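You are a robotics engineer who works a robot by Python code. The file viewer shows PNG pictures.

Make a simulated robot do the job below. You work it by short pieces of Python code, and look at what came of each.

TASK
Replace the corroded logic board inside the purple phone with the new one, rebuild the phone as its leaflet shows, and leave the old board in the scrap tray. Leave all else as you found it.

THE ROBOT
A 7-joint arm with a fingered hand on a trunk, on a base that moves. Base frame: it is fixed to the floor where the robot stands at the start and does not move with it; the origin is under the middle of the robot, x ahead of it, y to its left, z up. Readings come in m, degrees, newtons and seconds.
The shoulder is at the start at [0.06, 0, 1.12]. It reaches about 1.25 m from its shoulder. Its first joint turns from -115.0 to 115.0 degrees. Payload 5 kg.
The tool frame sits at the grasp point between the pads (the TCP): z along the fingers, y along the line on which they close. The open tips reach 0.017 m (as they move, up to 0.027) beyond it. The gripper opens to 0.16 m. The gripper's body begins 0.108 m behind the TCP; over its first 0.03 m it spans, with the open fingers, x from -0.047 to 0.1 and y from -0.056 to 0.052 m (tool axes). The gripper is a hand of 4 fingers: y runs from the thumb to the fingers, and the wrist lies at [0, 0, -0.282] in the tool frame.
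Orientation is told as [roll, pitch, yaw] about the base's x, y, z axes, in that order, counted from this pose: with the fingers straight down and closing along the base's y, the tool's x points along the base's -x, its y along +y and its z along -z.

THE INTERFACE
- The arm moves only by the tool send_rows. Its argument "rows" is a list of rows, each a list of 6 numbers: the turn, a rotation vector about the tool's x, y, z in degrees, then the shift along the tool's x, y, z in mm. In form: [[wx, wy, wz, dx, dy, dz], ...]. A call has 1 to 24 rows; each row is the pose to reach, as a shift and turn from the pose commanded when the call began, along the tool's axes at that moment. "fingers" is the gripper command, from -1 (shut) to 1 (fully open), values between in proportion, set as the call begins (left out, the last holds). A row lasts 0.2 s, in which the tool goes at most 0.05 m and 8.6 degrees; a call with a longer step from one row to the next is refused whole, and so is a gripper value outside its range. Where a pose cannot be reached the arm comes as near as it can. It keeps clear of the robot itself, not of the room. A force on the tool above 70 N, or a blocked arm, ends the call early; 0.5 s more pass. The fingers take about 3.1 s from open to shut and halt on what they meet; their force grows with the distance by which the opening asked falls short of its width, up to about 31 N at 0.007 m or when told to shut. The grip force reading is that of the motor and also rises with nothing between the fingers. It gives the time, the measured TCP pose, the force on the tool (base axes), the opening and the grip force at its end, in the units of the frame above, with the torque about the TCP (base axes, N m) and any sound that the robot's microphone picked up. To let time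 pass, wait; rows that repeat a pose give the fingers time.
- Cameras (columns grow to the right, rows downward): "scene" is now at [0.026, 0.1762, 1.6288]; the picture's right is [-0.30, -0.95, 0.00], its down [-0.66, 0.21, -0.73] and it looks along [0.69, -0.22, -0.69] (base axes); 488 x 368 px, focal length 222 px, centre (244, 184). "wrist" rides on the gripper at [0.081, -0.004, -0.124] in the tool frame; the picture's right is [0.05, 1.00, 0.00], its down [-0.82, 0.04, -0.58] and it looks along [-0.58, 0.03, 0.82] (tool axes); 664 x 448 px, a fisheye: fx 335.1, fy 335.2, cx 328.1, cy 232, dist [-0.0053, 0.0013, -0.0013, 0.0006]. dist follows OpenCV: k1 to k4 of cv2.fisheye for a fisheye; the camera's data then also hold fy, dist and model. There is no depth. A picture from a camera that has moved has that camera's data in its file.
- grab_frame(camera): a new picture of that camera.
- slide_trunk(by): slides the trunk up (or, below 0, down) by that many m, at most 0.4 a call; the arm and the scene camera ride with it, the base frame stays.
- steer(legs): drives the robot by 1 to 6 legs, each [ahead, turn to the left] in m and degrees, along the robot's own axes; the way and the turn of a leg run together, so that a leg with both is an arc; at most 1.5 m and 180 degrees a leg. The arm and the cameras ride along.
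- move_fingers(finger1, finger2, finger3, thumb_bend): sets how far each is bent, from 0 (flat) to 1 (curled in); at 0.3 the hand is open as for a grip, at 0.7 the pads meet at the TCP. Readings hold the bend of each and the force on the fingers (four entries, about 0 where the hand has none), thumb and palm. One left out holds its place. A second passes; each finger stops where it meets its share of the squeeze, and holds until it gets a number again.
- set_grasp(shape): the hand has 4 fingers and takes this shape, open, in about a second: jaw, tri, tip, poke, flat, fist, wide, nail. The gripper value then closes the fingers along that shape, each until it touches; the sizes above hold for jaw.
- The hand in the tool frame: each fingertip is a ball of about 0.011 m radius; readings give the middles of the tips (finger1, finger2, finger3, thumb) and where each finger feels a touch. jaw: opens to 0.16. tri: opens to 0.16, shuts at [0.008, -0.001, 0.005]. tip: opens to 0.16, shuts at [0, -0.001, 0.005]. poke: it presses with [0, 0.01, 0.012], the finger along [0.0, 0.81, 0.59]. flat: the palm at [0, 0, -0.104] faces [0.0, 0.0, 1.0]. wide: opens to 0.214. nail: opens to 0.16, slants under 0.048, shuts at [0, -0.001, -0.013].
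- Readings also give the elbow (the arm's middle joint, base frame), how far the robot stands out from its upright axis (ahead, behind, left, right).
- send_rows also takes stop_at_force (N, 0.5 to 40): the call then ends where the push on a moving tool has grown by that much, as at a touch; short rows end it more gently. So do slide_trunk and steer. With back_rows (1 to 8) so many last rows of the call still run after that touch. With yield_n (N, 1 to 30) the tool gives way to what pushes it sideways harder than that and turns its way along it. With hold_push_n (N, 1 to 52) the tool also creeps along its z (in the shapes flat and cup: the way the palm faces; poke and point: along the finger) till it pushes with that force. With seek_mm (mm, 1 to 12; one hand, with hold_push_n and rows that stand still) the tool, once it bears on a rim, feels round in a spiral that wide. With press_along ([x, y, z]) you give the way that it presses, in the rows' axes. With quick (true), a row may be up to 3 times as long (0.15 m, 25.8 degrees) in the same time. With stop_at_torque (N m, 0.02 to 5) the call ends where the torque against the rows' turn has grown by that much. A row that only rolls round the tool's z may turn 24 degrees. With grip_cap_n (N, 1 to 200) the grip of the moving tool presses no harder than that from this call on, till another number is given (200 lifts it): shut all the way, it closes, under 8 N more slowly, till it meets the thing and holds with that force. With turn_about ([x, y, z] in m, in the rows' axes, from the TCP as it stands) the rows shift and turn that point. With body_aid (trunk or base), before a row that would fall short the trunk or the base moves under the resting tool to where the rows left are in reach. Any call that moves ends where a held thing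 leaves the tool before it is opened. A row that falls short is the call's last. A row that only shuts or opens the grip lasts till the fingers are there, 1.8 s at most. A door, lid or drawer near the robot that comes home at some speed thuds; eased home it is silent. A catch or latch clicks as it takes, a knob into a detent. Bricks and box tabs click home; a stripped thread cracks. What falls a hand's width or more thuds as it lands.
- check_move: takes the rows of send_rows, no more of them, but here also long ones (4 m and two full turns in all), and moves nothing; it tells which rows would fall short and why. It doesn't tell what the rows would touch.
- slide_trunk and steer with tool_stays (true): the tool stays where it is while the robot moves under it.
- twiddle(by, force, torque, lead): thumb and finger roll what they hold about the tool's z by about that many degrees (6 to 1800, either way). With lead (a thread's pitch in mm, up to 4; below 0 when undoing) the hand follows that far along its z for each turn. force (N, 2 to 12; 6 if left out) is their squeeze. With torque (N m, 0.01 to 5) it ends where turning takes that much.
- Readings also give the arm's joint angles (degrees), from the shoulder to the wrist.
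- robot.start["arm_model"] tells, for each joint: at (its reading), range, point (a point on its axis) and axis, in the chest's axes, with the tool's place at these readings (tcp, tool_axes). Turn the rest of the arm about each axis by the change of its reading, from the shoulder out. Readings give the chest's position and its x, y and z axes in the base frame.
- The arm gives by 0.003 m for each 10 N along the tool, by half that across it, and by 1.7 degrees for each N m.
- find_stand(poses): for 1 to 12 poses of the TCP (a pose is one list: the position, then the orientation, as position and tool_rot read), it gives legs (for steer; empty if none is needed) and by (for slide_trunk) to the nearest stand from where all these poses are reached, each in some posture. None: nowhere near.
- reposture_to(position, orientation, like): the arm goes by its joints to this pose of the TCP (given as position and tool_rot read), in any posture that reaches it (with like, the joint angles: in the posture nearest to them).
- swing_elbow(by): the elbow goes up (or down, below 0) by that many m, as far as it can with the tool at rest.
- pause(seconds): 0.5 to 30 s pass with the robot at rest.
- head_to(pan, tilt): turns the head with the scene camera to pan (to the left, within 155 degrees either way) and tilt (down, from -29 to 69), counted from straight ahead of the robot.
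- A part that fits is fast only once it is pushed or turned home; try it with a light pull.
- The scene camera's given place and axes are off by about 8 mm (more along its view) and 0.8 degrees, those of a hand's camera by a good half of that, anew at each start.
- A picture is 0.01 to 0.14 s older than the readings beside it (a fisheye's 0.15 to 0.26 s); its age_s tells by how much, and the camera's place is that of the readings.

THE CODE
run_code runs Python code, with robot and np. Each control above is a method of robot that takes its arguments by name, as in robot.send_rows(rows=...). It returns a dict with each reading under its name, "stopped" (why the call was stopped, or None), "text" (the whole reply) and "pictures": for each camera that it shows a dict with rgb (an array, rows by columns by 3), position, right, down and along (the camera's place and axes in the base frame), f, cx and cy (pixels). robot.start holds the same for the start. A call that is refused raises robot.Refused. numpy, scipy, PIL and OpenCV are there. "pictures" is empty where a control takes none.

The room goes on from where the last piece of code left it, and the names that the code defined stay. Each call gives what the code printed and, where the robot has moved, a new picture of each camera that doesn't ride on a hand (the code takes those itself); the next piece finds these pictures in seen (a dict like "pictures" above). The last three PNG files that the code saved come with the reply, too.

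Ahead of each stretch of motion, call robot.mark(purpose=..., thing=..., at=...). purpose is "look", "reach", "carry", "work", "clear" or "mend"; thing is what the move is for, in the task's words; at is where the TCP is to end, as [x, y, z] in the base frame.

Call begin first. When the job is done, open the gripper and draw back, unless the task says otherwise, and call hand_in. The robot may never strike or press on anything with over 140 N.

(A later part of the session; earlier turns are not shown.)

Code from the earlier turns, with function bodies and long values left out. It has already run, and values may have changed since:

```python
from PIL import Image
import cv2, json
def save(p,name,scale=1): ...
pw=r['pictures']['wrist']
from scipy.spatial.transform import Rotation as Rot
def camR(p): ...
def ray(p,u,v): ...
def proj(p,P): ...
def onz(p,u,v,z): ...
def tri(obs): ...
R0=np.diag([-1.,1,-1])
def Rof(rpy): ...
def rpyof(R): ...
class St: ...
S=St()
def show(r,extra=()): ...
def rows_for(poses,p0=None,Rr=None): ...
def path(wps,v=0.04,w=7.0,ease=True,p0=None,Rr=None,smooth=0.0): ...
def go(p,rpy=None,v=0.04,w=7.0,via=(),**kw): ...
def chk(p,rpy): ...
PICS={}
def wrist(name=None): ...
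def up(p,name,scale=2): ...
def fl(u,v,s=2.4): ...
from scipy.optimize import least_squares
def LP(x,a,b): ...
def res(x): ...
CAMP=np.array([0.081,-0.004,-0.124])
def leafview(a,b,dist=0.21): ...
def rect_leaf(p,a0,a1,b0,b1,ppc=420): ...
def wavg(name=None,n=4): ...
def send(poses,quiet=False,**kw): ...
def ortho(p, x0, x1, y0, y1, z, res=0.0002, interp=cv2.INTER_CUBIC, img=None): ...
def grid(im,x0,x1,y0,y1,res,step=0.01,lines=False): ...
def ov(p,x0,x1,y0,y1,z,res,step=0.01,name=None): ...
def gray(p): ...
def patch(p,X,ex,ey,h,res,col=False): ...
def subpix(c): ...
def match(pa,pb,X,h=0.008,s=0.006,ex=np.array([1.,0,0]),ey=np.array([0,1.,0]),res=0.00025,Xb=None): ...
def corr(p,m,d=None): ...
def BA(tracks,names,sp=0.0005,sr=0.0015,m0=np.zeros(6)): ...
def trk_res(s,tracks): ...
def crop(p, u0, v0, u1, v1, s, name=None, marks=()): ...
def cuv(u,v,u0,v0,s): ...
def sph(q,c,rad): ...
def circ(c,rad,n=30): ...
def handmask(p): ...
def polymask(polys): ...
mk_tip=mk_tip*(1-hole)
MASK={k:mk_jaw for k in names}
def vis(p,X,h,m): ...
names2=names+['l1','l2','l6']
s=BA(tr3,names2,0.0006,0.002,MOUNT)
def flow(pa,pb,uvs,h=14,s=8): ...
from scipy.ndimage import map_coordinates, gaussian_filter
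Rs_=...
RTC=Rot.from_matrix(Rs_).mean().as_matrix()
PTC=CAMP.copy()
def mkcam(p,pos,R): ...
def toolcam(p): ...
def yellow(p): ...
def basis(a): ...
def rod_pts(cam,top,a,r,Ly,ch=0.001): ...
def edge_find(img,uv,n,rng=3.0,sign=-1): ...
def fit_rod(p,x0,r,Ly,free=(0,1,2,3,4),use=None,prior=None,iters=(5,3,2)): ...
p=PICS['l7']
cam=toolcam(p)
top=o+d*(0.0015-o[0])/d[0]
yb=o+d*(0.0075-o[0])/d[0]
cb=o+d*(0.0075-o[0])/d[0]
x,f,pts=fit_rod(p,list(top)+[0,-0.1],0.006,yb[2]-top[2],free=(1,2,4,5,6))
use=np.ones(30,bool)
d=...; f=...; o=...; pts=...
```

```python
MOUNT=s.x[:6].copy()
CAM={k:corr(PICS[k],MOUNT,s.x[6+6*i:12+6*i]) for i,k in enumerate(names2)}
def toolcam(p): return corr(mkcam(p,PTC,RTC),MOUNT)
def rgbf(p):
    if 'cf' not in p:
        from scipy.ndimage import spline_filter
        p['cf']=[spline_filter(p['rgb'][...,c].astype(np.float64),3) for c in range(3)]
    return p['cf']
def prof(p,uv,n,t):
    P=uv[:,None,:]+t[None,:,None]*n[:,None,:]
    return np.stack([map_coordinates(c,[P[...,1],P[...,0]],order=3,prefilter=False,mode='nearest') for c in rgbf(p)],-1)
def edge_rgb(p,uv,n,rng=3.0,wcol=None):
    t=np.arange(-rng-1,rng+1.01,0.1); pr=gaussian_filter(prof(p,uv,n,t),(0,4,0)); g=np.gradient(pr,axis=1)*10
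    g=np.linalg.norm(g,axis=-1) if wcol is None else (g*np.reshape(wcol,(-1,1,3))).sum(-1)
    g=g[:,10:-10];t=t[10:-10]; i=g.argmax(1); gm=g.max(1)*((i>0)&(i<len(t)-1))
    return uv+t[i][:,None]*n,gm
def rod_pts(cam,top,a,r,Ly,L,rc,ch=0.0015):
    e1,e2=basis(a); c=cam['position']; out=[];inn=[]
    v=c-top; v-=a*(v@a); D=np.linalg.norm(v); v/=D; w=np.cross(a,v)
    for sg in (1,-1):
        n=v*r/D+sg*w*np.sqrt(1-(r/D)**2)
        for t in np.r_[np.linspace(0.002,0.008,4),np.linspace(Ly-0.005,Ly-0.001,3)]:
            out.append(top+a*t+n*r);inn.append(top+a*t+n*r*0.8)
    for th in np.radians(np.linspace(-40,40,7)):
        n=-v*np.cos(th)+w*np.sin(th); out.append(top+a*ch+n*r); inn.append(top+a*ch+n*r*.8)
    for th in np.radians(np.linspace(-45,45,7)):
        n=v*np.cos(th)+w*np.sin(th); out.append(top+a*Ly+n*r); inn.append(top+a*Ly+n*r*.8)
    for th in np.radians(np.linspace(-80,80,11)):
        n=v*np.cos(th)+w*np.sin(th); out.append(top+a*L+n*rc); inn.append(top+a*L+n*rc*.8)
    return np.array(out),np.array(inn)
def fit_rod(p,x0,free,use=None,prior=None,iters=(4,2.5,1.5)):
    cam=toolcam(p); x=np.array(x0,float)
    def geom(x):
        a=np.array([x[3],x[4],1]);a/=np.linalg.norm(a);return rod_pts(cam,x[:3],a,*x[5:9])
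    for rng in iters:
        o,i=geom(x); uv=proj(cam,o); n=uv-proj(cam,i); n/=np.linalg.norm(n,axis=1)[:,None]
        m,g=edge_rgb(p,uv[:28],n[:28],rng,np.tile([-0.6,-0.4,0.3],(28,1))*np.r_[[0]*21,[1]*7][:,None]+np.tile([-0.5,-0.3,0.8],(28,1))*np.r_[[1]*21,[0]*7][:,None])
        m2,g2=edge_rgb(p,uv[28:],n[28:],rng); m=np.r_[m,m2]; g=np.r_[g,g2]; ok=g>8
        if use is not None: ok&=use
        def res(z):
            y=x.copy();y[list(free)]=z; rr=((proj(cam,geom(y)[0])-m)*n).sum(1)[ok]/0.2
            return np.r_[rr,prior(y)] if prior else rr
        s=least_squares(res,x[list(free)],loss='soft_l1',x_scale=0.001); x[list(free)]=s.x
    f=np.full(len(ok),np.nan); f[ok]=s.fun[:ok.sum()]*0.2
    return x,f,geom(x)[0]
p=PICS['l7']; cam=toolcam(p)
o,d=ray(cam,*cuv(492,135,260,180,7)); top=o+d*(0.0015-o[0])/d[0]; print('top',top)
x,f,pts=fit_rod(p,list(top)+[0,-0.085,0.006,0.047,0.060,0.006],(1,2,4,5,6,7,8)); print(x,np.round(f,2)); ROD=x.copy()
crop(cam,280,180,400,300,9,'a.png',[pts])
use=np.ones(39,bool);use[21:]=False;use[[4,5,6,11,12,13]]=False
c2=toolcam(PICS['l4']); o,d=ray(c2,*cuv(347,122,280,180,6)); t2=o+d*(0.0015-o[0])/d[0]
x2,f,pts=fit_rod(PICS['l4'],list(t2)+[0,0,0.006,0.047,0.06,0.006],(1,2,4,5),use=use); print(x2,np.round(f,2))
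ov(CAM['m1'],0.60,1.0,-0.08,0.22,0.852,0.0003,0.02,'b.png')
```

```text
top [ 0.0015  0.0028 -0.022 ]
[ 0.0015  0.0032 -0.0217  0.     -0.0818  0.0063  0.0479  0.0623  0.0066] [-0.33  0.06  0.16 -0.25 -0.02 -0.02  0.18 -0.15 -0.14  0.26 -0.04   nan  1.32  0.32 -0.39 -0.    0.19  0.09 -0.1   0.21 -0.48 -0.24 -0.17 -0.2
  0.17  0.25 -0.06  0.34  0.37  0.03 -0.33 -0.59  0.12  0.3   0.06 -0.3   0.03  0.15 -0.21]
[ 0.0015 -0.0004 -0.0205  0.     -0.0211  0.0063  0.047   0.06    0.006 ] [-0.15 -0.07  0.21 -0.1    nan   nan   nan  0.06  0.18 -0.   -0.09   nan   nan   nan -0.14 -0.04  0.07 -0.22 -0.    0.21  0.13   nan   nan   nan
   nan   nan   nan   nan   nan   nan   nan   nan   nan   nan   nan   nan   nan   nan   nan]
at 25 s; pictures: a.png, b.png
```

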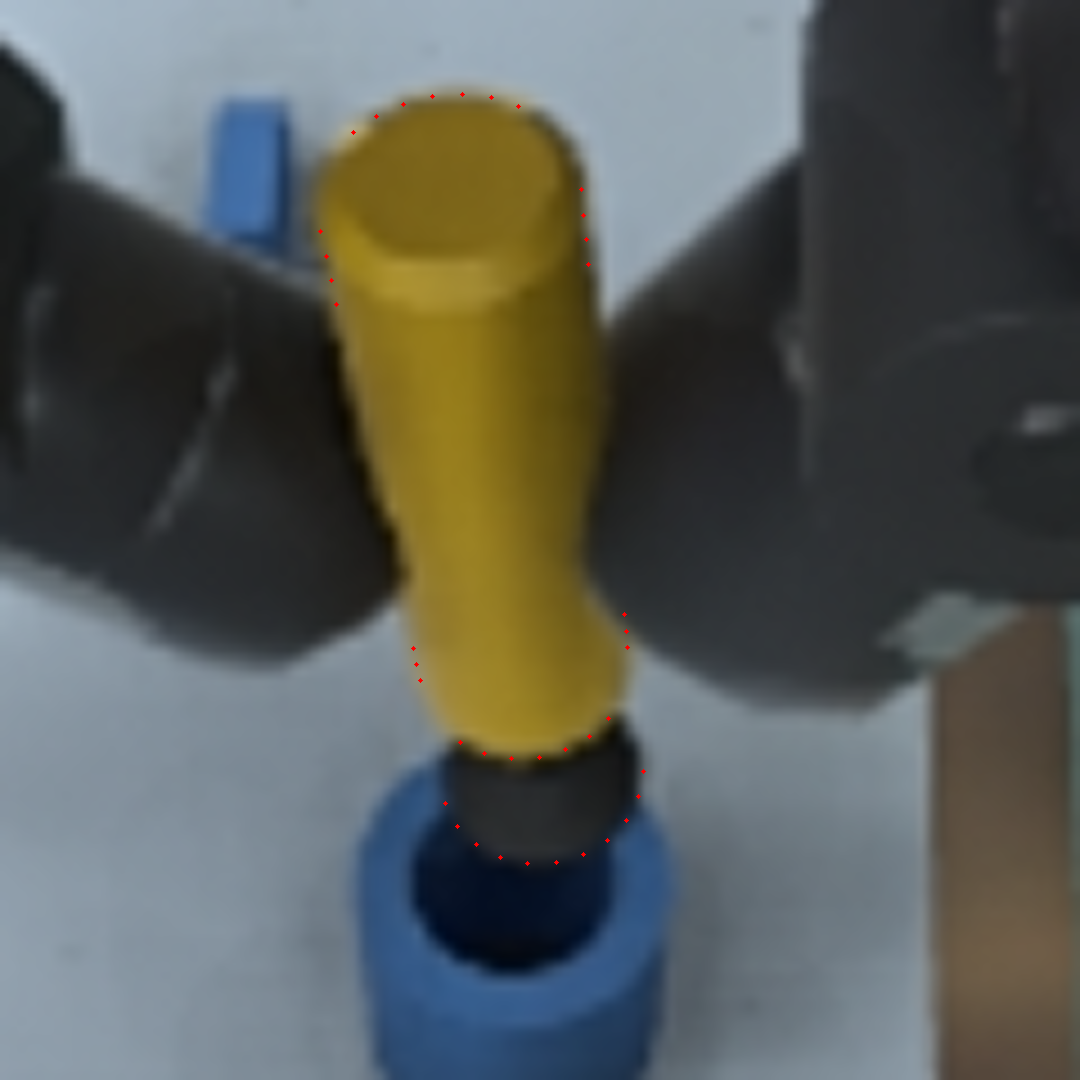

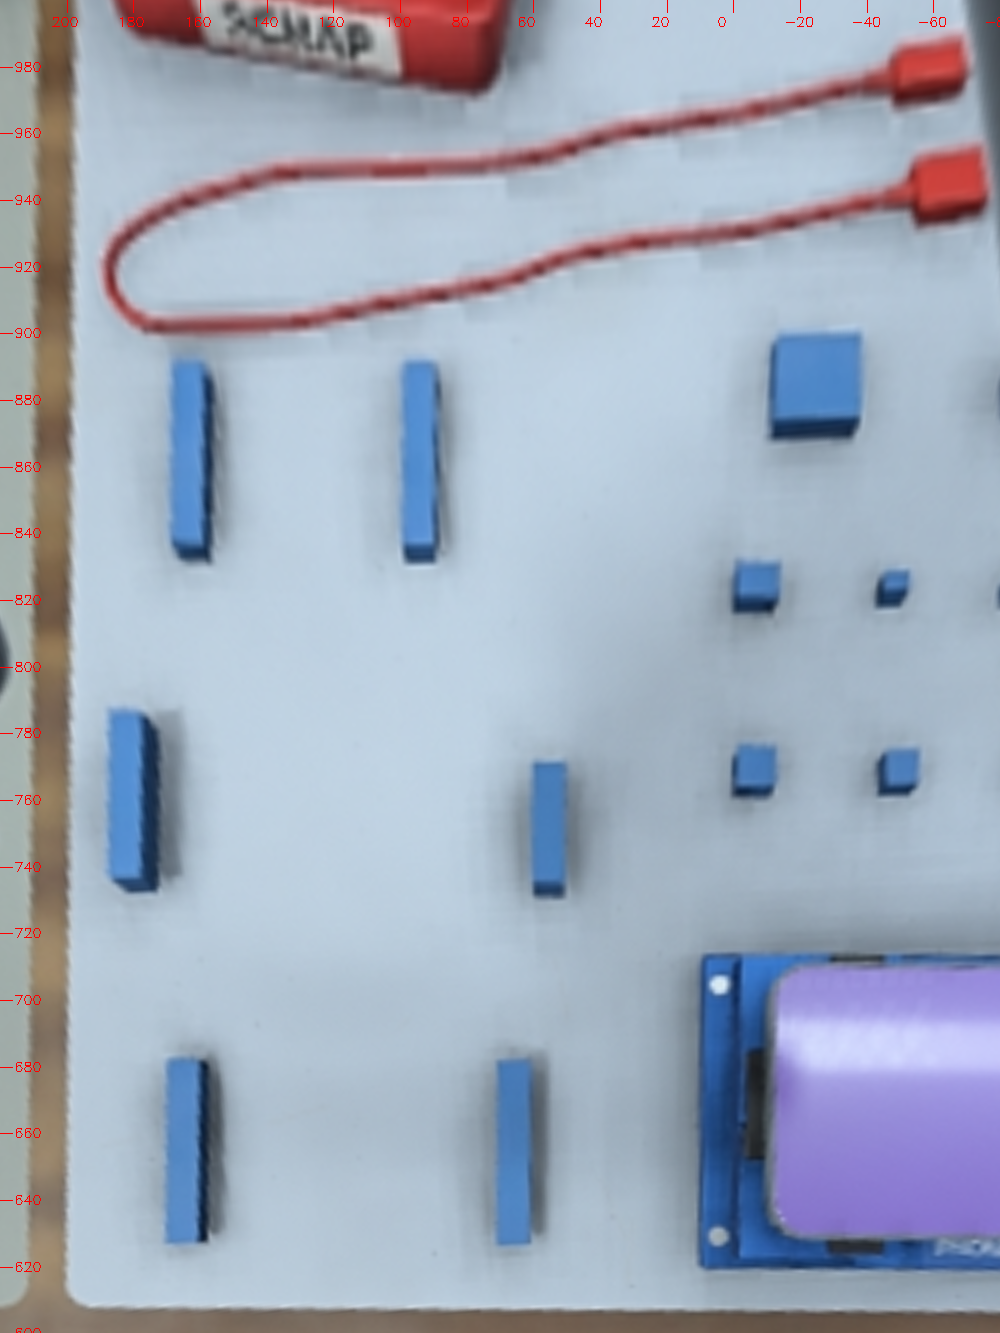

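```python
from scipy import ndimage as ndi
boxes=[]
for k,reg in [('m2',(0.72,0.92,-0.2,0.02)),('m1',(0.61,0.91,0.03,0.2)),('m3',(0.61,1.02,-0.335,-0.21))]:
    res=0.0003; im=ortho(CAM[k],*reg,0.853,res).astype(int)
    m=(im[...,2]-im[...,0]>75)&(im[...,2]>150); m=ndi.binary_opening(m,np.ones((5,5))); L,n=ndi.label(m)
    for sl in ndi.find_objects(L):
        x1=reg[1]-sl[0].start*res;x0=reg[1]-sl[0].stop*res;y1=reg[3]-sl[1].start*res;y0=reg[3]-sl[1].stop*res
        b=np.array([(x0+x1)/2,(y0+y1)/2,x1-x0,y1-y0]); print(k,b*1000)
        if min(b[2:])>0.004 and not(abs(b[1]+0.267)<0.01 and b[0]<0.7): boxes.append(b)
boxes=np.array(boxes); print(len(boxes))
ov(CAM['m2'],0.61,0.72,-0.195,0.02,0.8768,0.00014,0.01,'a.png')
ov(CAM['m2'],0.61,0.72,-0.195,0.02,0.852,0.00014,0.01,'b.png')
```

```text
m2 [ 886.4  -165.55   25.8    14.1 ]
m2 [886.1 -25.9  25.8  25.8]
m2 [886.1  -98.65  12.    29.7 ]
m2 [ 827.3  -168.25   15.      6.3 ]
m2 [825.35  -7.6   11.1   12.6 ]
m2 [824.9 -48.7   6.6   7.2]
m2 [824.75 -86.65   6.9    6.3 ]
m2 [ 824.75 -124.      6.9     7.2 ]
m2 [769.25  -7.15  12.3   11.7 ]
m2 [769.1  -50.65  10.2    9.3 ]
m2 [ 769.7 -175.     7.8    5.4]
m2 [769.1  -94.15   7.2    6.9 ]
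m2 [ 769.7 -134.5    4.8    6. ]
m1 [863.5  163.25  55.2   10.5 ]
m1 [863.35  94.25  55.5   10.5 ]
m1 [761.2 182.   50.4  10.2]
m1 [752.95  55.55  35.7    9.9 ]
m1 [654.55 164.75  54.9    9.9 ]
m1 [654.1   65.75  55.2    9.9 ]
m3 [ 965.85 -302.25   32.1    23.7 ]
m3 [ 863.1 -321.3   13.2    6. ]
m3 [ 862.95 -262.2    12.9     5.4 ]
m3 [ 812.25 -261.6    14.7     6.  ]
m3 [ 812.25 -321.3    12.9     5.4 ]
m3 [ 739.35 -246.75   32.1    23.7 ]
m3 [ 652.05 -315.15   41.7     7.5 ]
m3 [ 633.15 -265.65    3.9     6.9 ]
26
at 25 s; pictures: a.png, b.png
```

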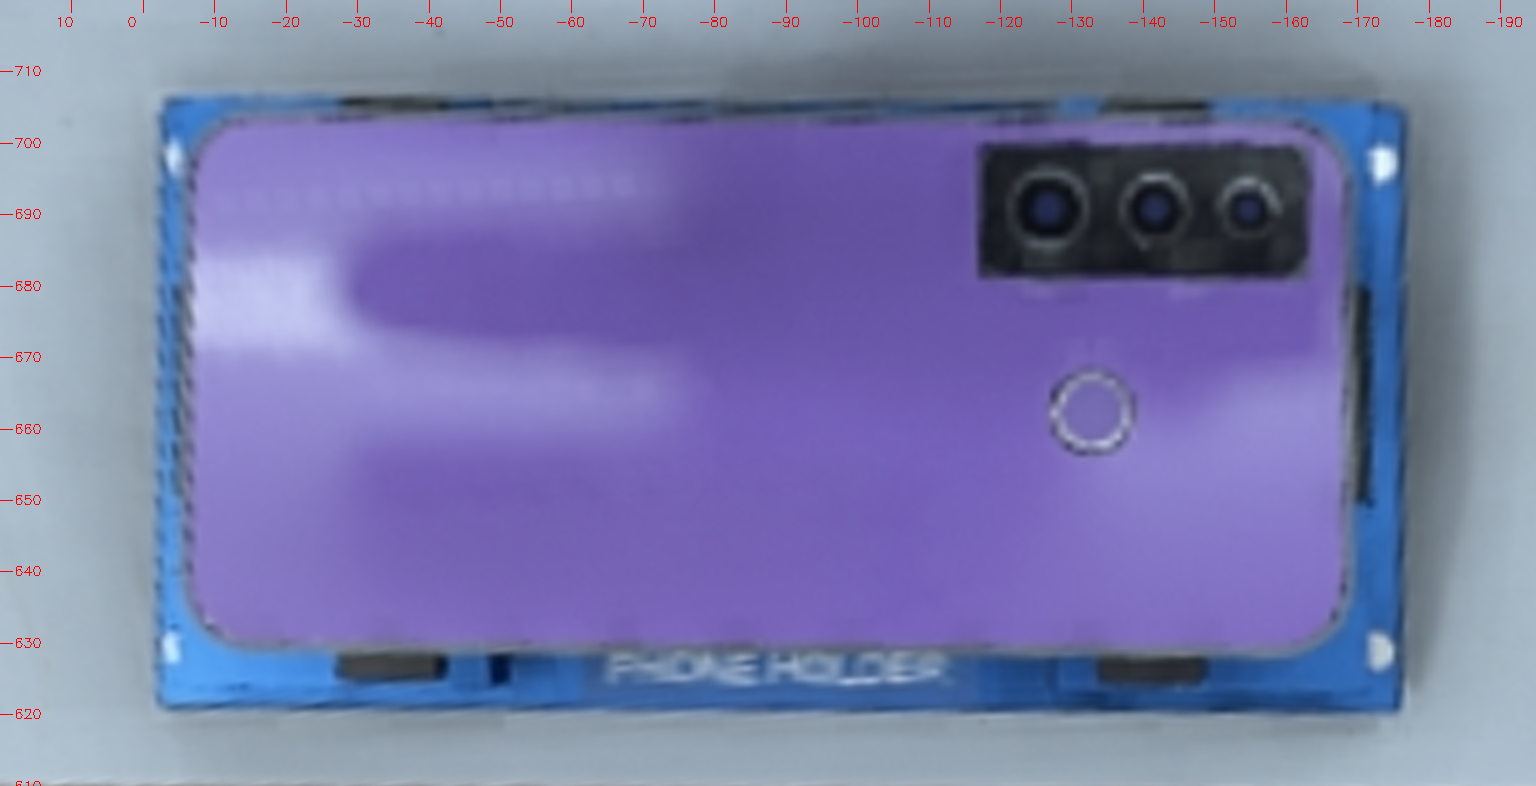

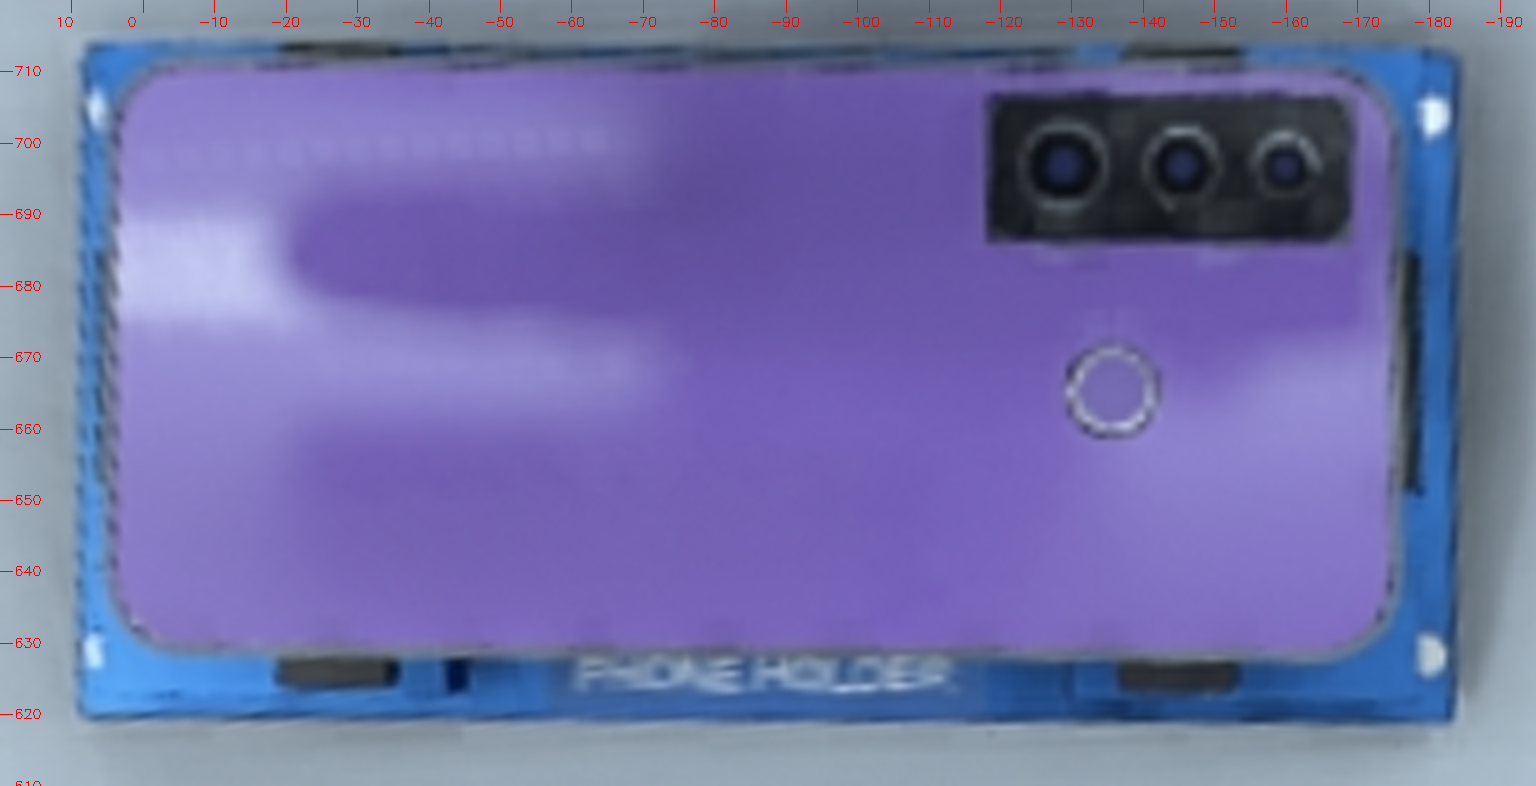

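```python
ZM=0.8435
def box_samples(b,zt,c,zb=None,step=0.002):
    """visible edges of an upright box seen from c: returns unit coords (sx,sy,sz), direction index, kind"""
    zb=ZM if zb is None else zb
    vis_={(0,1):c[0]>b[0]+b[2]/2,(0,-1):c[0]<b[0]-b[2]/2,(1,1):c[1]>b[1]+b[3]/2,(1,-1):c[1]<b[1]-b[3]/2}
    out=[]
    for ax in (0,1):
        o=1-ax; Lh=b[2+o]/2-0.0015; n=max(2,min(8,int(2*Lh/step)+1))
        for sg in (1,-1):
            off=abs(c[ax]-(b[ax]+sg*b[2+ax]/2))/(c[2]-zt)*(zt-zb)  # apparent width of the side
            for t in np.linspace(-Lh,Lh,n)/(b[2+o]/2):
                u=[0,0,1];u[ax]=sg;u[o]=t
                if not vis_[(ax,sg)]: out.append((u,o,ax,sg,0))
                elif off>0.003:
                    out.append((u,o,ax,sg,1)); out.append(([u[0],u[1],0],o,ax,sg,2))
    return out
def box_P(b,h,U): return np.c_[b[...,0]+U[:,0]*b[...,2]/2,b[...,1]+U[:,1]*b[...,3]/2,ZM+U[:,2]*h]
def box_obs(q,boxes,h,mask,rng,skip=()):
    I=[];U=[];D=[];O=[];K=[]
    for i,b in enumerate(boxes):
        if i in skip: continue
        for u,o,ax,sg,k in box_samples(b,ZM+h,q['position']):
            I.append(i);U.append(u);D.append(np.eye(3)[o]);O.append(np.eye(3)[ax]*sg);K.append(k)
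    I=np.array(I);U=np.array(U,float);D=np.array(D);O=np.array(O);K=np.array(K)
    P=box_P(boxes[I],h,U); uv=proj(q,P); t=proj(q,P+D*1e-4)-uv; t/=np.linalg.norm(t,axis=1)[:,None]; n=np.c_[-t[:,1],t[:,0]]
    n*=np.sign(((proj(q,P+O*1e-4)-uv)*n).sum(1))[:,None]
    ok=(uv[:,0]>8)&(uv[:,0]<655)&(uv[:,1]>8)&(uv[:,1]<440)&(np.hypot(uv[:,0]-328,uv[:,1]-232)<345)
    ok[ok]=mask[uv[ok,1].astype(int),uv[ok,0].astype(int)]==0
    I,U,K,uv,n=I[ok],U[ok],K[ok],uv[ok],n[ok]
    w=np.array([[0.8,0.55,0.1],[-0.3,-0.6,-0.7],[0.7,0.6,0.4]])[K]
    m,g=edge_rgb(q,uv,n,rng,w)
    a=prof(q,m,n,np.array([-1.5,1.5])); ins,outs=a[:,0],a[:,1]
    blue=lambda c:(c[:,2]-c[:,0])/(c[:,2]+10)>0.36
    ok=(g>10)&blue(ins)&np.where(K==1,blue(outs),~blue(outs)&(outs.min(1)>70))
    return I[ok],U[ok],m[ok],n[ok],K[ok]
def dcam(q,d): return mkcam(q,q['position']+d[3:6],Rot.from_rotvec(d[:3]).as_matrix()@camR(q))
def mapBA(keys,boxes,h,pri,rngs=(3,2,1.5)):
    boxes=boxes.copy(); nb=len(boxes); nv=len(keys)
    for rng in rngs:
        obs=[box_obs(CAM[k],boxes,h,MASK[k],rng,SKIP.get(k,())) for k in keys]
        def res(x):
            B=boxes+x[:4*nb].reshape(-1,4); hh=h+x[4*nb]; bias=x[4*nb+1:4*nb+4]; r=[]
            for j,k in enumerate(keys):
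                I,U,m,n,K=obs[j]; q=dcam(CAM[k],x[4*nb+4+6*j:4*nb+10+6*j])
                r.append((((proj(q,box_P(B[I],hh,U))-m)*n).sum(1)+bias[K]*1000)/0.25)
                g=pri[k]; r.append((q['position']-g[0])/g[2]); r.append(Rot.from_matrix(camR(q)@g[1].T).as_rotvec()/g[3])
            r.append(x[:4*nb]/0.01); r.append(bias/0.0003)
            return np.concatenate(r)
        s=least_squares(res,np.zeros(4*nb+4+6*nv),loss='soft_l1',x_scale=0.001,max_nfev=15)
        boxes+=s.x[:4*nb].reshape(-1,4);h+=s.x[4*nb]
        for j,k in enumerate(keys): CAM[k]=dcam(CAM[k],s.x[4*nb+4+6*j:4*nb+10+6*j])
        print(rng,[len(o[0]) for o in obs],np.median(abs(s.fun))*.25,h,s.x[4*nb+1:4*nb+4]*1000)
    return boxes,h,s.x[4*nb+1:4*nb+4]*1000
SKIP={}
keys=['w0','m1','m2','m3','l1','l2','l6']
PRI={}
for k in keys:
    q=corr(PICS[k],MOUNT); PRI[k]=(q['position'],camR(q),{'w0':0.0008,'l1':0.0008}.get(k,0.003),0.003)
boxes,HB,BIAS=mapBA(keys,boxes,0.009,PRI)
print(boxes*1000)
for k in keys: print(k,(CAM[k]['position']-PRI[k][0])*1000,np.degrees(Rot.from_matrix(camR(CAM[k])@PRI[k][1].T).as_rotvec()))
```

```text
3 [318, 481, 319, 303, 182, 154, 261] 0.13120563597209972 0.008652296693764959 [ 0.0358 -0.0866 -0.1704]
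2 [418, 473, 326, 326, 183, 157, 248] 0.12789297511366834 0.008644514797084524 [ 0.0612 -0.1001 -0.1498]
1.5 [415, 464, 323, 319, 184, 160, 248] 0.12884824542995876 0.008737926717601985 [ 0.0624 -0.0627 -0.1867]
[[ 888.9937 -164.9577   25.2017   13.6624]
 [ 888.4818  -23.3715   25.2933   25.6831]
 [ 888.4616  -96.8934   11.4097   29.0118]
 [ 827.934  -166.085    18.0386    8.5753]
 [ 826.9672   -5.3343   10.5933   12.7773]
 [ 826.7946  -46.9696    5.6336    7.4822]
 [ 826.7648  -84.4856    6.2684    5.6852]
 [ 826.4868 -122.7613    6.835     7.832 ]
 [ 770.6124   -5.1025   12.2539   11.6318]
 [ 770.5222  -48.8787   10.1001    9.8142]
 [ 771.0445 -174.5317    8.2149    5.7453]
 [ 770.5153  -92.7006    8.0374    7.5926]
 [ 771.2573 -133.6518    5.9824    7.3629]
 [ 864.6726  166.822    54.9877    9.8198]
 [ 864.7611   97.1239   55.2947    9.8117]
 [ 761.1714  184.1961   51.8704   12.2273]
 [ 752.5136   57.4656   37.8802   10.1667]
 [ 654.3526  167.4253   55.7675    9.9822]
 [ 654.1647   67.9519   55.6002    9.9085]
 [ 969.5643 -301.4708   31.5143   23.8561]
 [ 865.6692 -321.1889   14.2989    6.277 ]
 [ 865.5936 -261.4087   13.5208    5.9704]
 [ 814.1111 -262.5948   14.8509    9.3099]
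 [ 813.9076 -320.9076   16.0565    6.8335]
 [ 740.9347 -245.9268   31.7026   23.6025]
 [ 653.4112 -315.3643   43.4753    8.036 ]]
w0 [-0.0486 -1.4583  0.5645] [-0.2064 -0.0076  0.1526]
m1 [-1.0892  2.2571  0.7711] [ 0.1167 -0.1805  0.2261]
m2 [-0.0253  0.1975  1.7837] [-0.1022 -0.0685  0.1648]
m3 [0.1395 0.7396 0.6329] [-0.227  -0.0111  0.0973]
l1 [0.0533 0.585  1.0519] [-0.1669 -0.1367  0.187 ]
l2 [-0.0541 -0.1934  3.5318] [-0.1631 -0.1533  0.1148]
l6 [ 0.7891  0.605  -0.6198] [-0.1805 -0.1426  0.1001]
at 25 s; pictures: none, as the robot has not moved
```

```python
def rod_axis(x): a=np.array([x[3],x[4],1.]);return a/np.linalg.norm(a)
ROD[7]=0.0605;ROD[8]=0.0063
S.ax=rod_axis(ROD); S.tip=ROD[:3]+S.ax*ROD[7]; print(S.tip)
def Rrod(yaw=0,tx=0,ty=0):
    a=R0@S.ax; v=np.cross(a,[0,0,-1.]); Ra=Rot.from_rotvec(v/np.linalg.norm(v)*np.arcsin(np.linalg.norm(v))).as_matrix()
    return Rot.from_euler('xyz',[tx,ty,0],degrees=True).as_matrix()@Rot.from_euler('z',yaw,degrees=True).as_matrix()@Ra@R0
def tipnow(): return S.p+S.R@S.tip
def traj(pts,R1=None,v=0.035,vend=0.008,vstart=0.008,acc=0.012,rad=0.012,hold=1,w=6.0,Rspan=(0,1)):
    """smooth rows of the lifter's tip through pts (corners rounded)"""
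    P=[tipnow()]+[np.array(a,float) for a in pts]; R1=S.R if R1 is None else R1
    dense=[P[0]]
    for i in range(1,len(P)-1):
        a=P[i-1]-P[i];b=P[i+1]-P[i];la=np.linalg.norm(a);lb=np.linalg.norm(b)
        if min(la,lb)<1e-5: continue
        d=min(rad,la*(0.5 if i>1 else 0.6),lb*(0.5 if i<len(P)-2 else 0.6)); A=P[i]+a/la*d;B=P[i]+b/lb*d
        for t in np.linspace(0,1,9): dense.append((1-t)**2*A+2*t*(1-t)*P[i]+t*t*B)
    dense.append(P[-1]); dense=np.array(dense); C=np.r_[0,np.cumsum(np.linalg.norm(np.diff(dense,axis=0),axis=1))]; T=max(C[-1],1e-9)
    rv=Rot.from_matrix(S.R.T@R1).as_rotvec(); ang=np.degrees(np.linalg.norm(rv))
    n=1
    while True:
        i=np.arange(n); cap=np.minimum(np.minimum(vstart+acc*i,vend+acc*(n-1-i)),v)
        if cap.sum()>=T and ang*cap.max()/cap.sum()/(Rspan[1]-Rspan[0])<=w: break
        n+=1
    ss=np.cumsum(cap)/cap.sum(); out=[]
    for f in ss:
        tp=np.array([np.interp(f*T,C,dense[:,k]) for k in range(3)]); g=np.clip((f-Rspan[0])/(Rspan[1]-Rspan[0]),0,1)
        R=S.R@Rot.from_rotvec(rv*g).as_matrix(); out.append((tp-R@S.tip,R))
    return out+[out[-1]]*hold
def tgo(pts,R1=None,kw={},quiet=False,**k):
    return send(traj(pts,R1,**k),quiet=quiet,**kw)
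def mark(purpose,thing,tip,R=None):
    R=S.R if R is None else R
    robot.mark(purpose=purpose,thing=thing,at=[float(a) for a in np.round(np.array(tip)-R@S.tip,4)])
R1=Rrod(); print(rpyof(R1),tipnow())
T=np.array([0.6665,-0.088,0.889]); mark('reach','the back cover',T,R1)
t0=tipnow(); r=tgo([t0+[0,0,0.02],T+[0,0,0.014],T],R1,v=0.04)
p=wavg('c1',5); MASK['c1']=mk_tip; up(p,'w.png',2.4)
```

```text
[ 0.0015 -0.0017  0.0386]
[4.6754 0.     0.    ] [ 0.7436 -0.349   0.8844]
{'stopped': None, 'position': [0.6679, -0.0888, 0.9262], 'tool_rot': [4.8, 0.1, -0.3], 'force': [0.8, 0.5, -0.1], 'width': 0.0084, 'finger_force': 30.7}
  > touch: [-, [0.0012, 0.0047, 0.0055], -, [0.0005, -0.0077, 0.0036]]
  > joints allow a turn about the tool's z of: [320.0, -120.0]
at 27 s; pictures: scene, w.png
```

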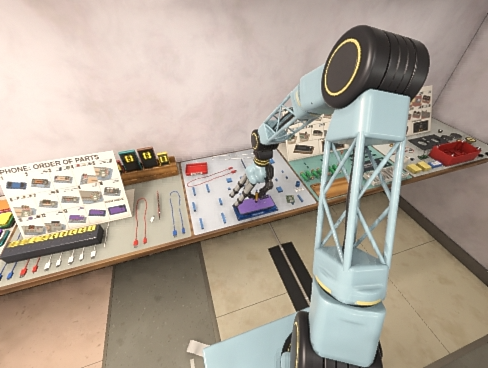

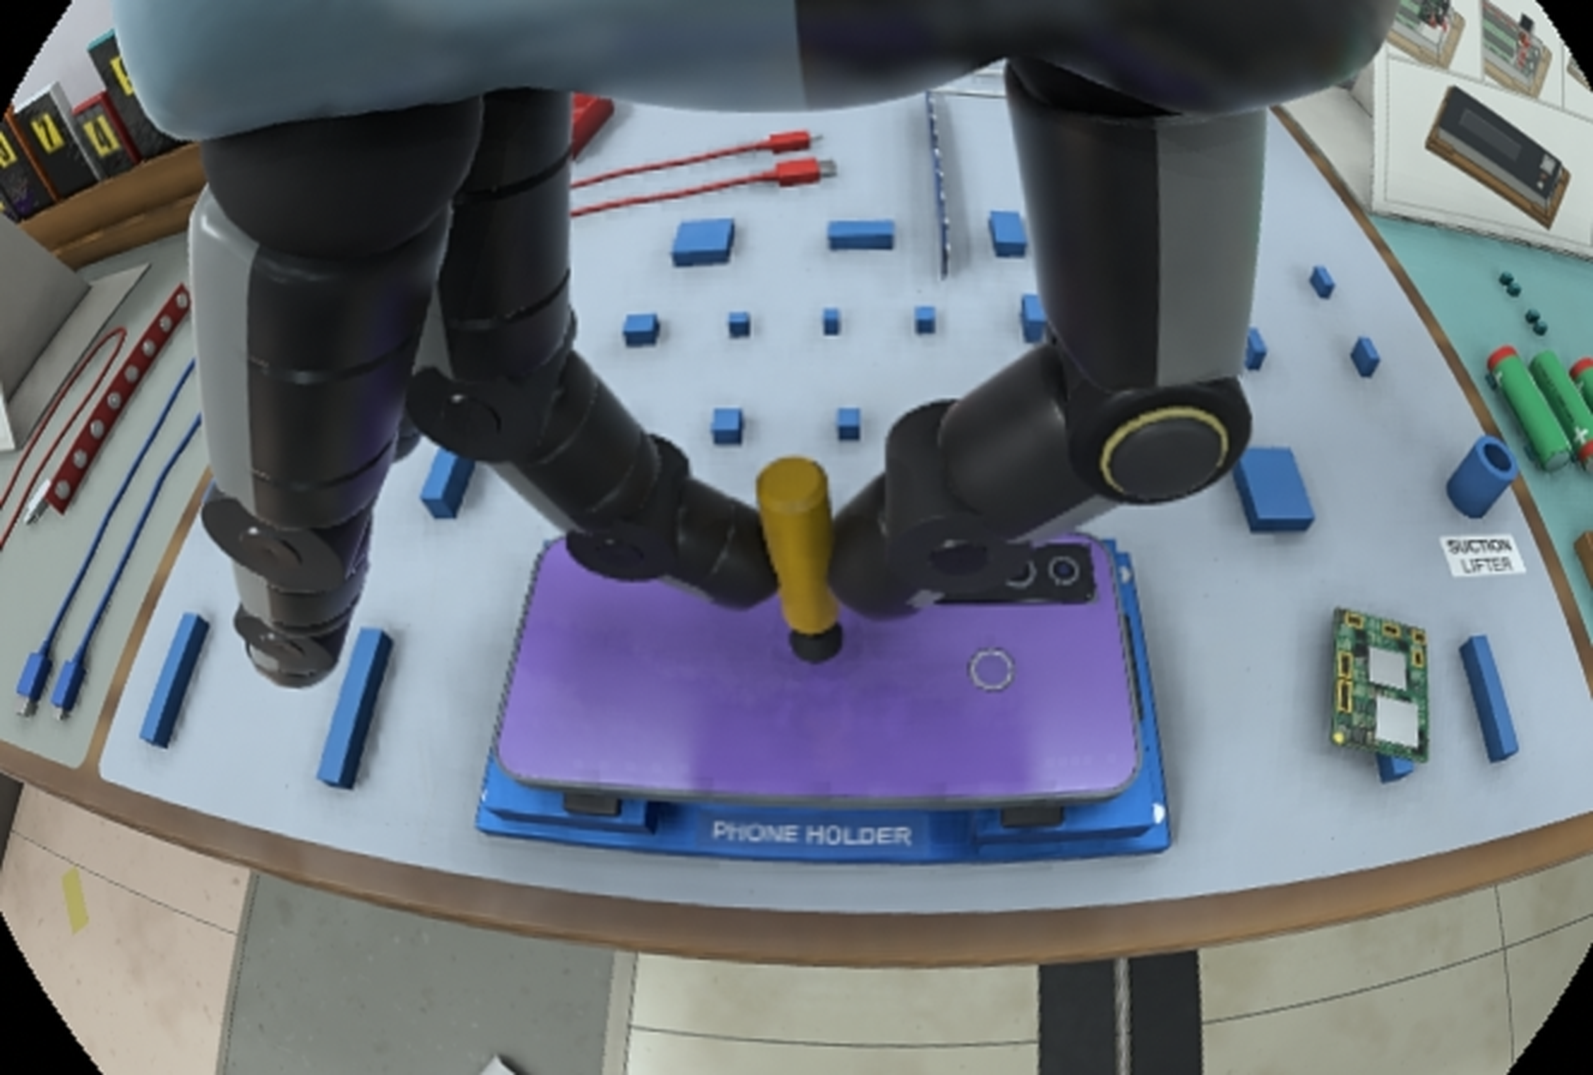

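```python
def given(p): return corr(p,MOUNT)
def locate(p,mask=None,skip=(),rngs=(4,2.5,1.5),verbose=True,q0=None):
    mask=mk_tip if mask is None else mask
    g=given(p); q=g if q0 is None else mkcam(p,q0['position'],camR(q0)); rgbf(q); p['cf']=q['cf']
    for rng in rngs:
        I,U,m,n,K=box_obs(q,boxes,HB,mask,rng,skip); P=box_P(boxes[I],HB,U)
        def res(d):
            c=dcam(q,d)
            return np.r_[(((proj(c,P)-m)*n).sum(1)+BIAS[K])/0.25,(c['position']-g['position'])/0.001,Rot.from_matrix(camR(c)@camR(g).T).as_rotvec()/0.002]
        s=least_squares(res,np.zeros(6),loss='cauchy',x_scale=0.001); q=dcam(q,s.x)
    if verbose: print('loc n',len(I),'med',round(np.median(abs(s.fun))*.25,3),'d',np.round((q['position']-g['position'])*1000,2),np.round(np.degrees(Rot.from_matrix(camR(q)@camR(g).T).as_rotvec()),2))
    return q
def tool_of(q):
    tc=toolcam(q); R=camR(q)@camR(tc).T; return q['position']-R@tc['position'],R
def tip_of(q):
    p_,R=tool_of(q); return p_+R@S.tip,R@S.ax
CAM['c1']=locate(p)
keys=['w0','m1','m2','m3','l1','l2','l6','c1']; q=given(p); PRI['c1']=(q['position'],camR(q),0.0008,0.003)
boxes[3]=[0.8275,-0.1675,0.0150,0.006]; boxes[15]=[0.7612,0.185,0.0505,0.010]; boxes[22]=[0.814,-0.261,0.0145,0.006]; boxes[23]=[0.814,-0.321,0.0145,0.006];boxes[16]=[0.7525,0.0575,0.036,0.010]
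boxes,HB,BIAS=mapBA(keys,boxes,HB,PRI,(1.5,1.2))
print(tip_of(CAM['c1']),tipnow())
def draw_boxes(q,name,s=2.4,extra=()):
    pts=[]
    for b in boxes:
        U=np.array([u for u,*_ in box_samples(b,ZM+HB,q['position'])],float); pts.append(box_P(b,HB,U))
    im=cv2.resize(np.ascontiguousarray(q['rgb'][::-1,::-1]),None,fx=s,fy=s,interpolation=cv2.INTER_CUBIC)
    for uv in proj(q,np.vstack(pts+list(extra))):
        u,v=int(round((663-uv[0]+.5)*s-.5)),int(round((447-uv[1]+.5)*s-.5))
        if 0<=u<im.shape[1]-1 and 0<=v<im.shape[0]-1: im[v:v+2,u:u+2]=(255,0,0)
    Image.fromarray(im).save(name)
draw_boxes(CAM['c1'],'a.png')
for nm,o in [('ring',[('m2',911,776),('c1',991,668),('m3',305,762)])]:
    print(tri([(CAM[k],*fl(u,v)) for k,u,v in o]))
x,f,pts=fit_rod(p,ROD,(1,2,4,7,8)); print(x,np.round(f,2))
```

```text
loc n 325 med 0.158 d [-0.19  1.08  3.05] [-0.3  -0.09  0.18]
1.5 [420, 462, 321, 306, 184, 160, 249, 320] 0.13008101029816552 0.008534586208981646 [ 0.1275 -0.1291 -0.1304]
1.2 [397, 414, 323, 299, 184, 160, 249, 320] 0.11924922019347858 0.008697386499361899 [ 0.1328 -0.1067 -0.2303]
(array([ 0.6663, -0.0891,  0.8896]), array([ 0.0012,  0.0003, -1.    ])) [ 0.6665 -0.088   0.889 ]
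(array([ 0.6628, -0.1325,  0.8769]), [0.00014959126222105528, 8.12376242811034e-05, 8.400332541022893e-05])
[ 0.0015  0.0032 -0.0217  0.     -0.0812  0.0063  0.0479  0.0638  0.0063] [ 0.    0.2   0.1  -0.4   0.01 -0.09 -0.09 -0.3  -0.    0.3   0.2    nan  1.09  0.79 -0.41 -0.01  0.09  0.09 -0.11  0.29 -0.1  -0.31 -0.01 -0.3
  0.2   0.21 -0.09  0.21  0.02 -0.37 -0.05  0.06  0.28 -0.11 -0.31  0.29 -0.02  0.07  0.05]
at 27 s; pictures: a.png
```

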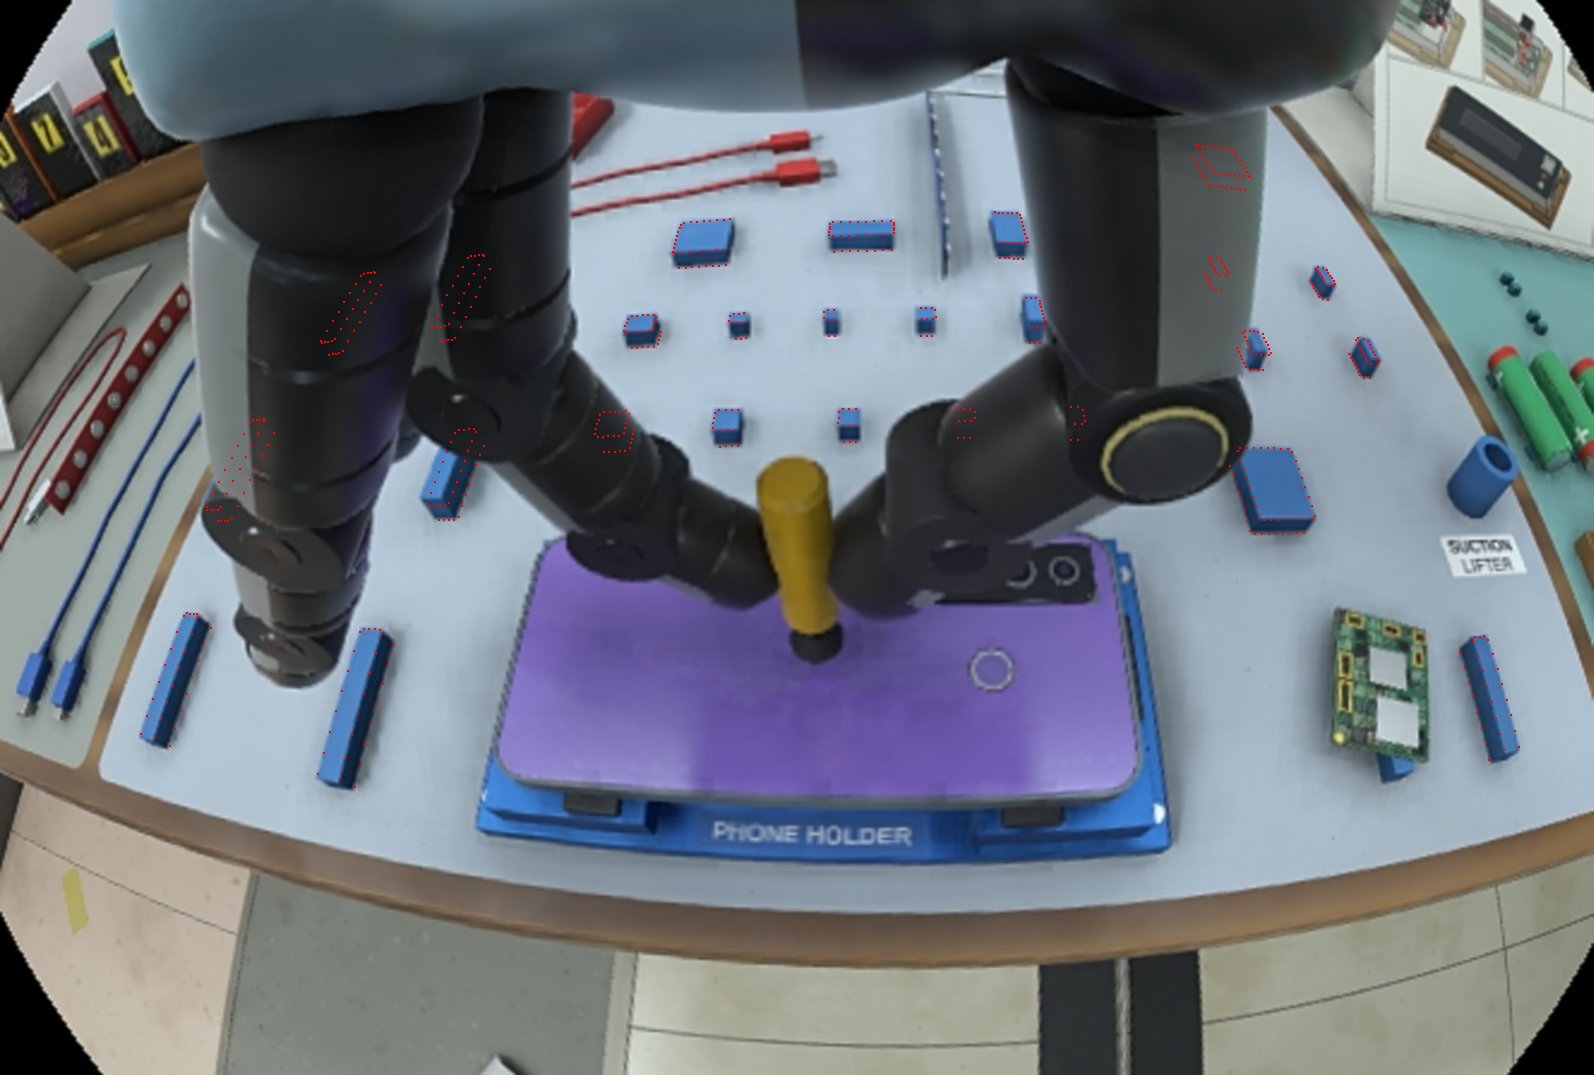

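```python
def line(d,steps):
    c=np.cumsum(steps)/np.sum(steps); return [(S.p+np.array(d)*f,S.R) for f in c]
def brief(r): 
    t=[l for l in r['text'].split('\n') if l.startswith(('mean force','sound','heard','touch')) or 'click' in l or 'thud' in l]
    print('stopped',r['stopped'],'pos',r['position'],'F',r['force'],'Tq',r['ft_torque'],'w',r['width'],t)
mark('work','the back cover',[0.6665,-0.088,0.876])
p_before=S.p.copy()
r=send(line([0,0.0007,-0.016],[4,3]+[1]*9),stop_at_force=3.0); 
r=robot.pause(seconds=0.5); S.last=r; show(r)
p=wavg('c2',5); q=CAM['c2']=locate(p); print(tip_of(q),tipnow())
x,f,pts=fit_rod(p,ROD,(1,2,4,7,8)); print(x)
crop(q,280,180,400,300,8,'a.png')
```

```text
{'stopped': "stopped in row 11: the force on the tool changed by as much as was asked; the commanded pose now lies on the row's line, as far along as the tool got", 'position': [0.6689, -0.0879, 0.9126], 'tool_rot': [4.8, 0.1, -0.3], 'force': [0.1, 0.2, 1.3], 'width': 0.0085, 'finger_force': 30.9}
  > touch: [-, [0.001, 0.0045, 0.0046], -, [0.0009, -0.0081, 0.0042]]
  > joints allow a turn about the tool's z of: [320.0, -120.0]
  > stopped in row 11: the force on the tool changed by as much as was asked; the commanded pose now lies on the row's line, as far along as the tool got
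{'stopped': None, 'position': [0.6689, -0.0879, 0.9126], 'tool_rot': [4.8, 0.1, -0.3], 'force': [0.4, -1.0, 1.0], 'width': 0.0085, 'finger_force': 31.5}
  > mean force: [-0.45, -0.24, 0.72]
  > touch: [-, [0.0, 0.0043, 0.0051], -, [0.0005, -0.0088, 0.0044]]
loc n 319 med 0.173 d [ 0.2  -2.4   0.96] [-0.12 -0.21  0.17]
(array([ 0.6657, -0.0891,  0.8752]), array([ 0.0017,  0.0013, -1.    ])) [ 0.6674 -0.0865  0.874 ]
[ 0.0015  0.003  -0.0219  0.     -0.077   0.0063  0.0479  0.0639  0.0063]
at 31 s; pictures: scene, a.png
```

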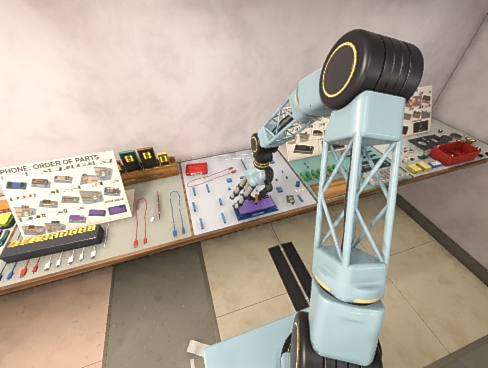

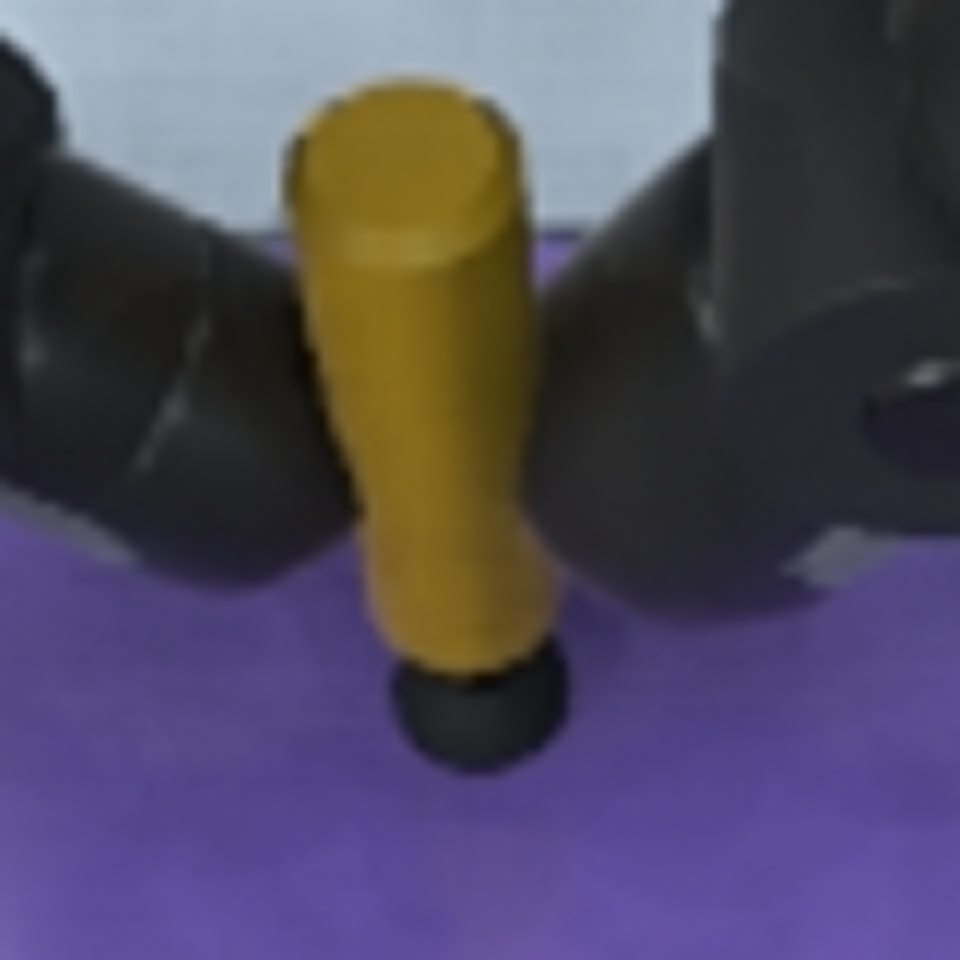

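```python
S.p[:2]=p_before[:2]+[0,0.0006]; S.p[2]=0.9130
def meanF(r):
    for l in r['text'].split('\n'):
        if l.startswith('mean force'): return np.array(json.loads(l.split(':')[1]))-[0,0,0.28]
    return np.array(r['force'])-[0,0,0.28]
def extra(r): return [l for l in r['text'].split('\n') if not l.startswith(('clock','position','tool_rot','force:','ft_torque','width','finger_force','shape','bend','finger forces','fingertips','joint angles','elbow','trunk travel','robot x','stands out','chest','head pan','mean force','touch','joints allow'))]
def step(d,n=1,hold=2,**kw):
    ps_=line(d,[1]*n); r=send(ps_+[ps_[-1]]*hold,quiet=True,**kw)
    print('tip',np.round(tipnow()*1000,1),'read z',r['position'][2],'F',np.round(meanF(r),2),'Tq',r['ft_torque'],extra(r)); return r
r=step([0,0,-0.0016],1,3)
r=step([0,0,0.0036],2,3)
```

```text
tip [666.5 -87.4 872.8] read z 0.9125 F [-0.46 -0.07  2.14] Tq [0.0, 0.01, 0.01] []
tip [666.5 -87.4 876.4] read z 0.913 F [-0.46  0.32 -4.69] Tq [0.0, 0.02, -0.01] []
at 33 s; pictures: scene
```

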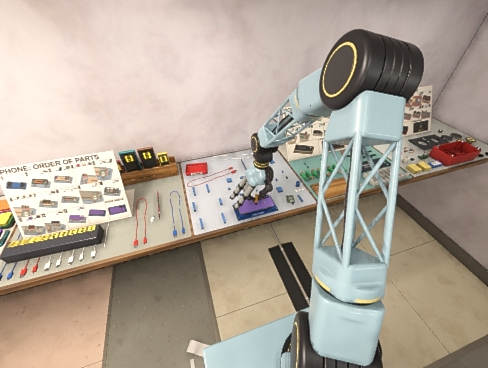

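```python
for i in range(4):
    r=step([0,0,0.002],1,2)
    if meanF(r)[2]>-2: break
p=wavg('c3',5); q=CAM['c3']=locate(p); print(tip_of(q),tipnow())
crop(q,170,170,520,380,4.5,'a.png')
```

```text
tip [666.5 -87.4 878.4] read z 0.9147 F [-0.3   0.03 -0.79] Tq [-0.01, 0.03, -0.03] ['heard: pop']
loc n 324 med 0.152 d [-1.09 -1.47  1.5 ] [-0.14 -0.21  0.35]
(array([ 0.6662, -0.0889,  0.8791]), array([ 0.0025,  0.0009, -1.    ])) [ 0.6665 -0.0874  0.8784]
at 34 s; pictures: scene, a.png
```

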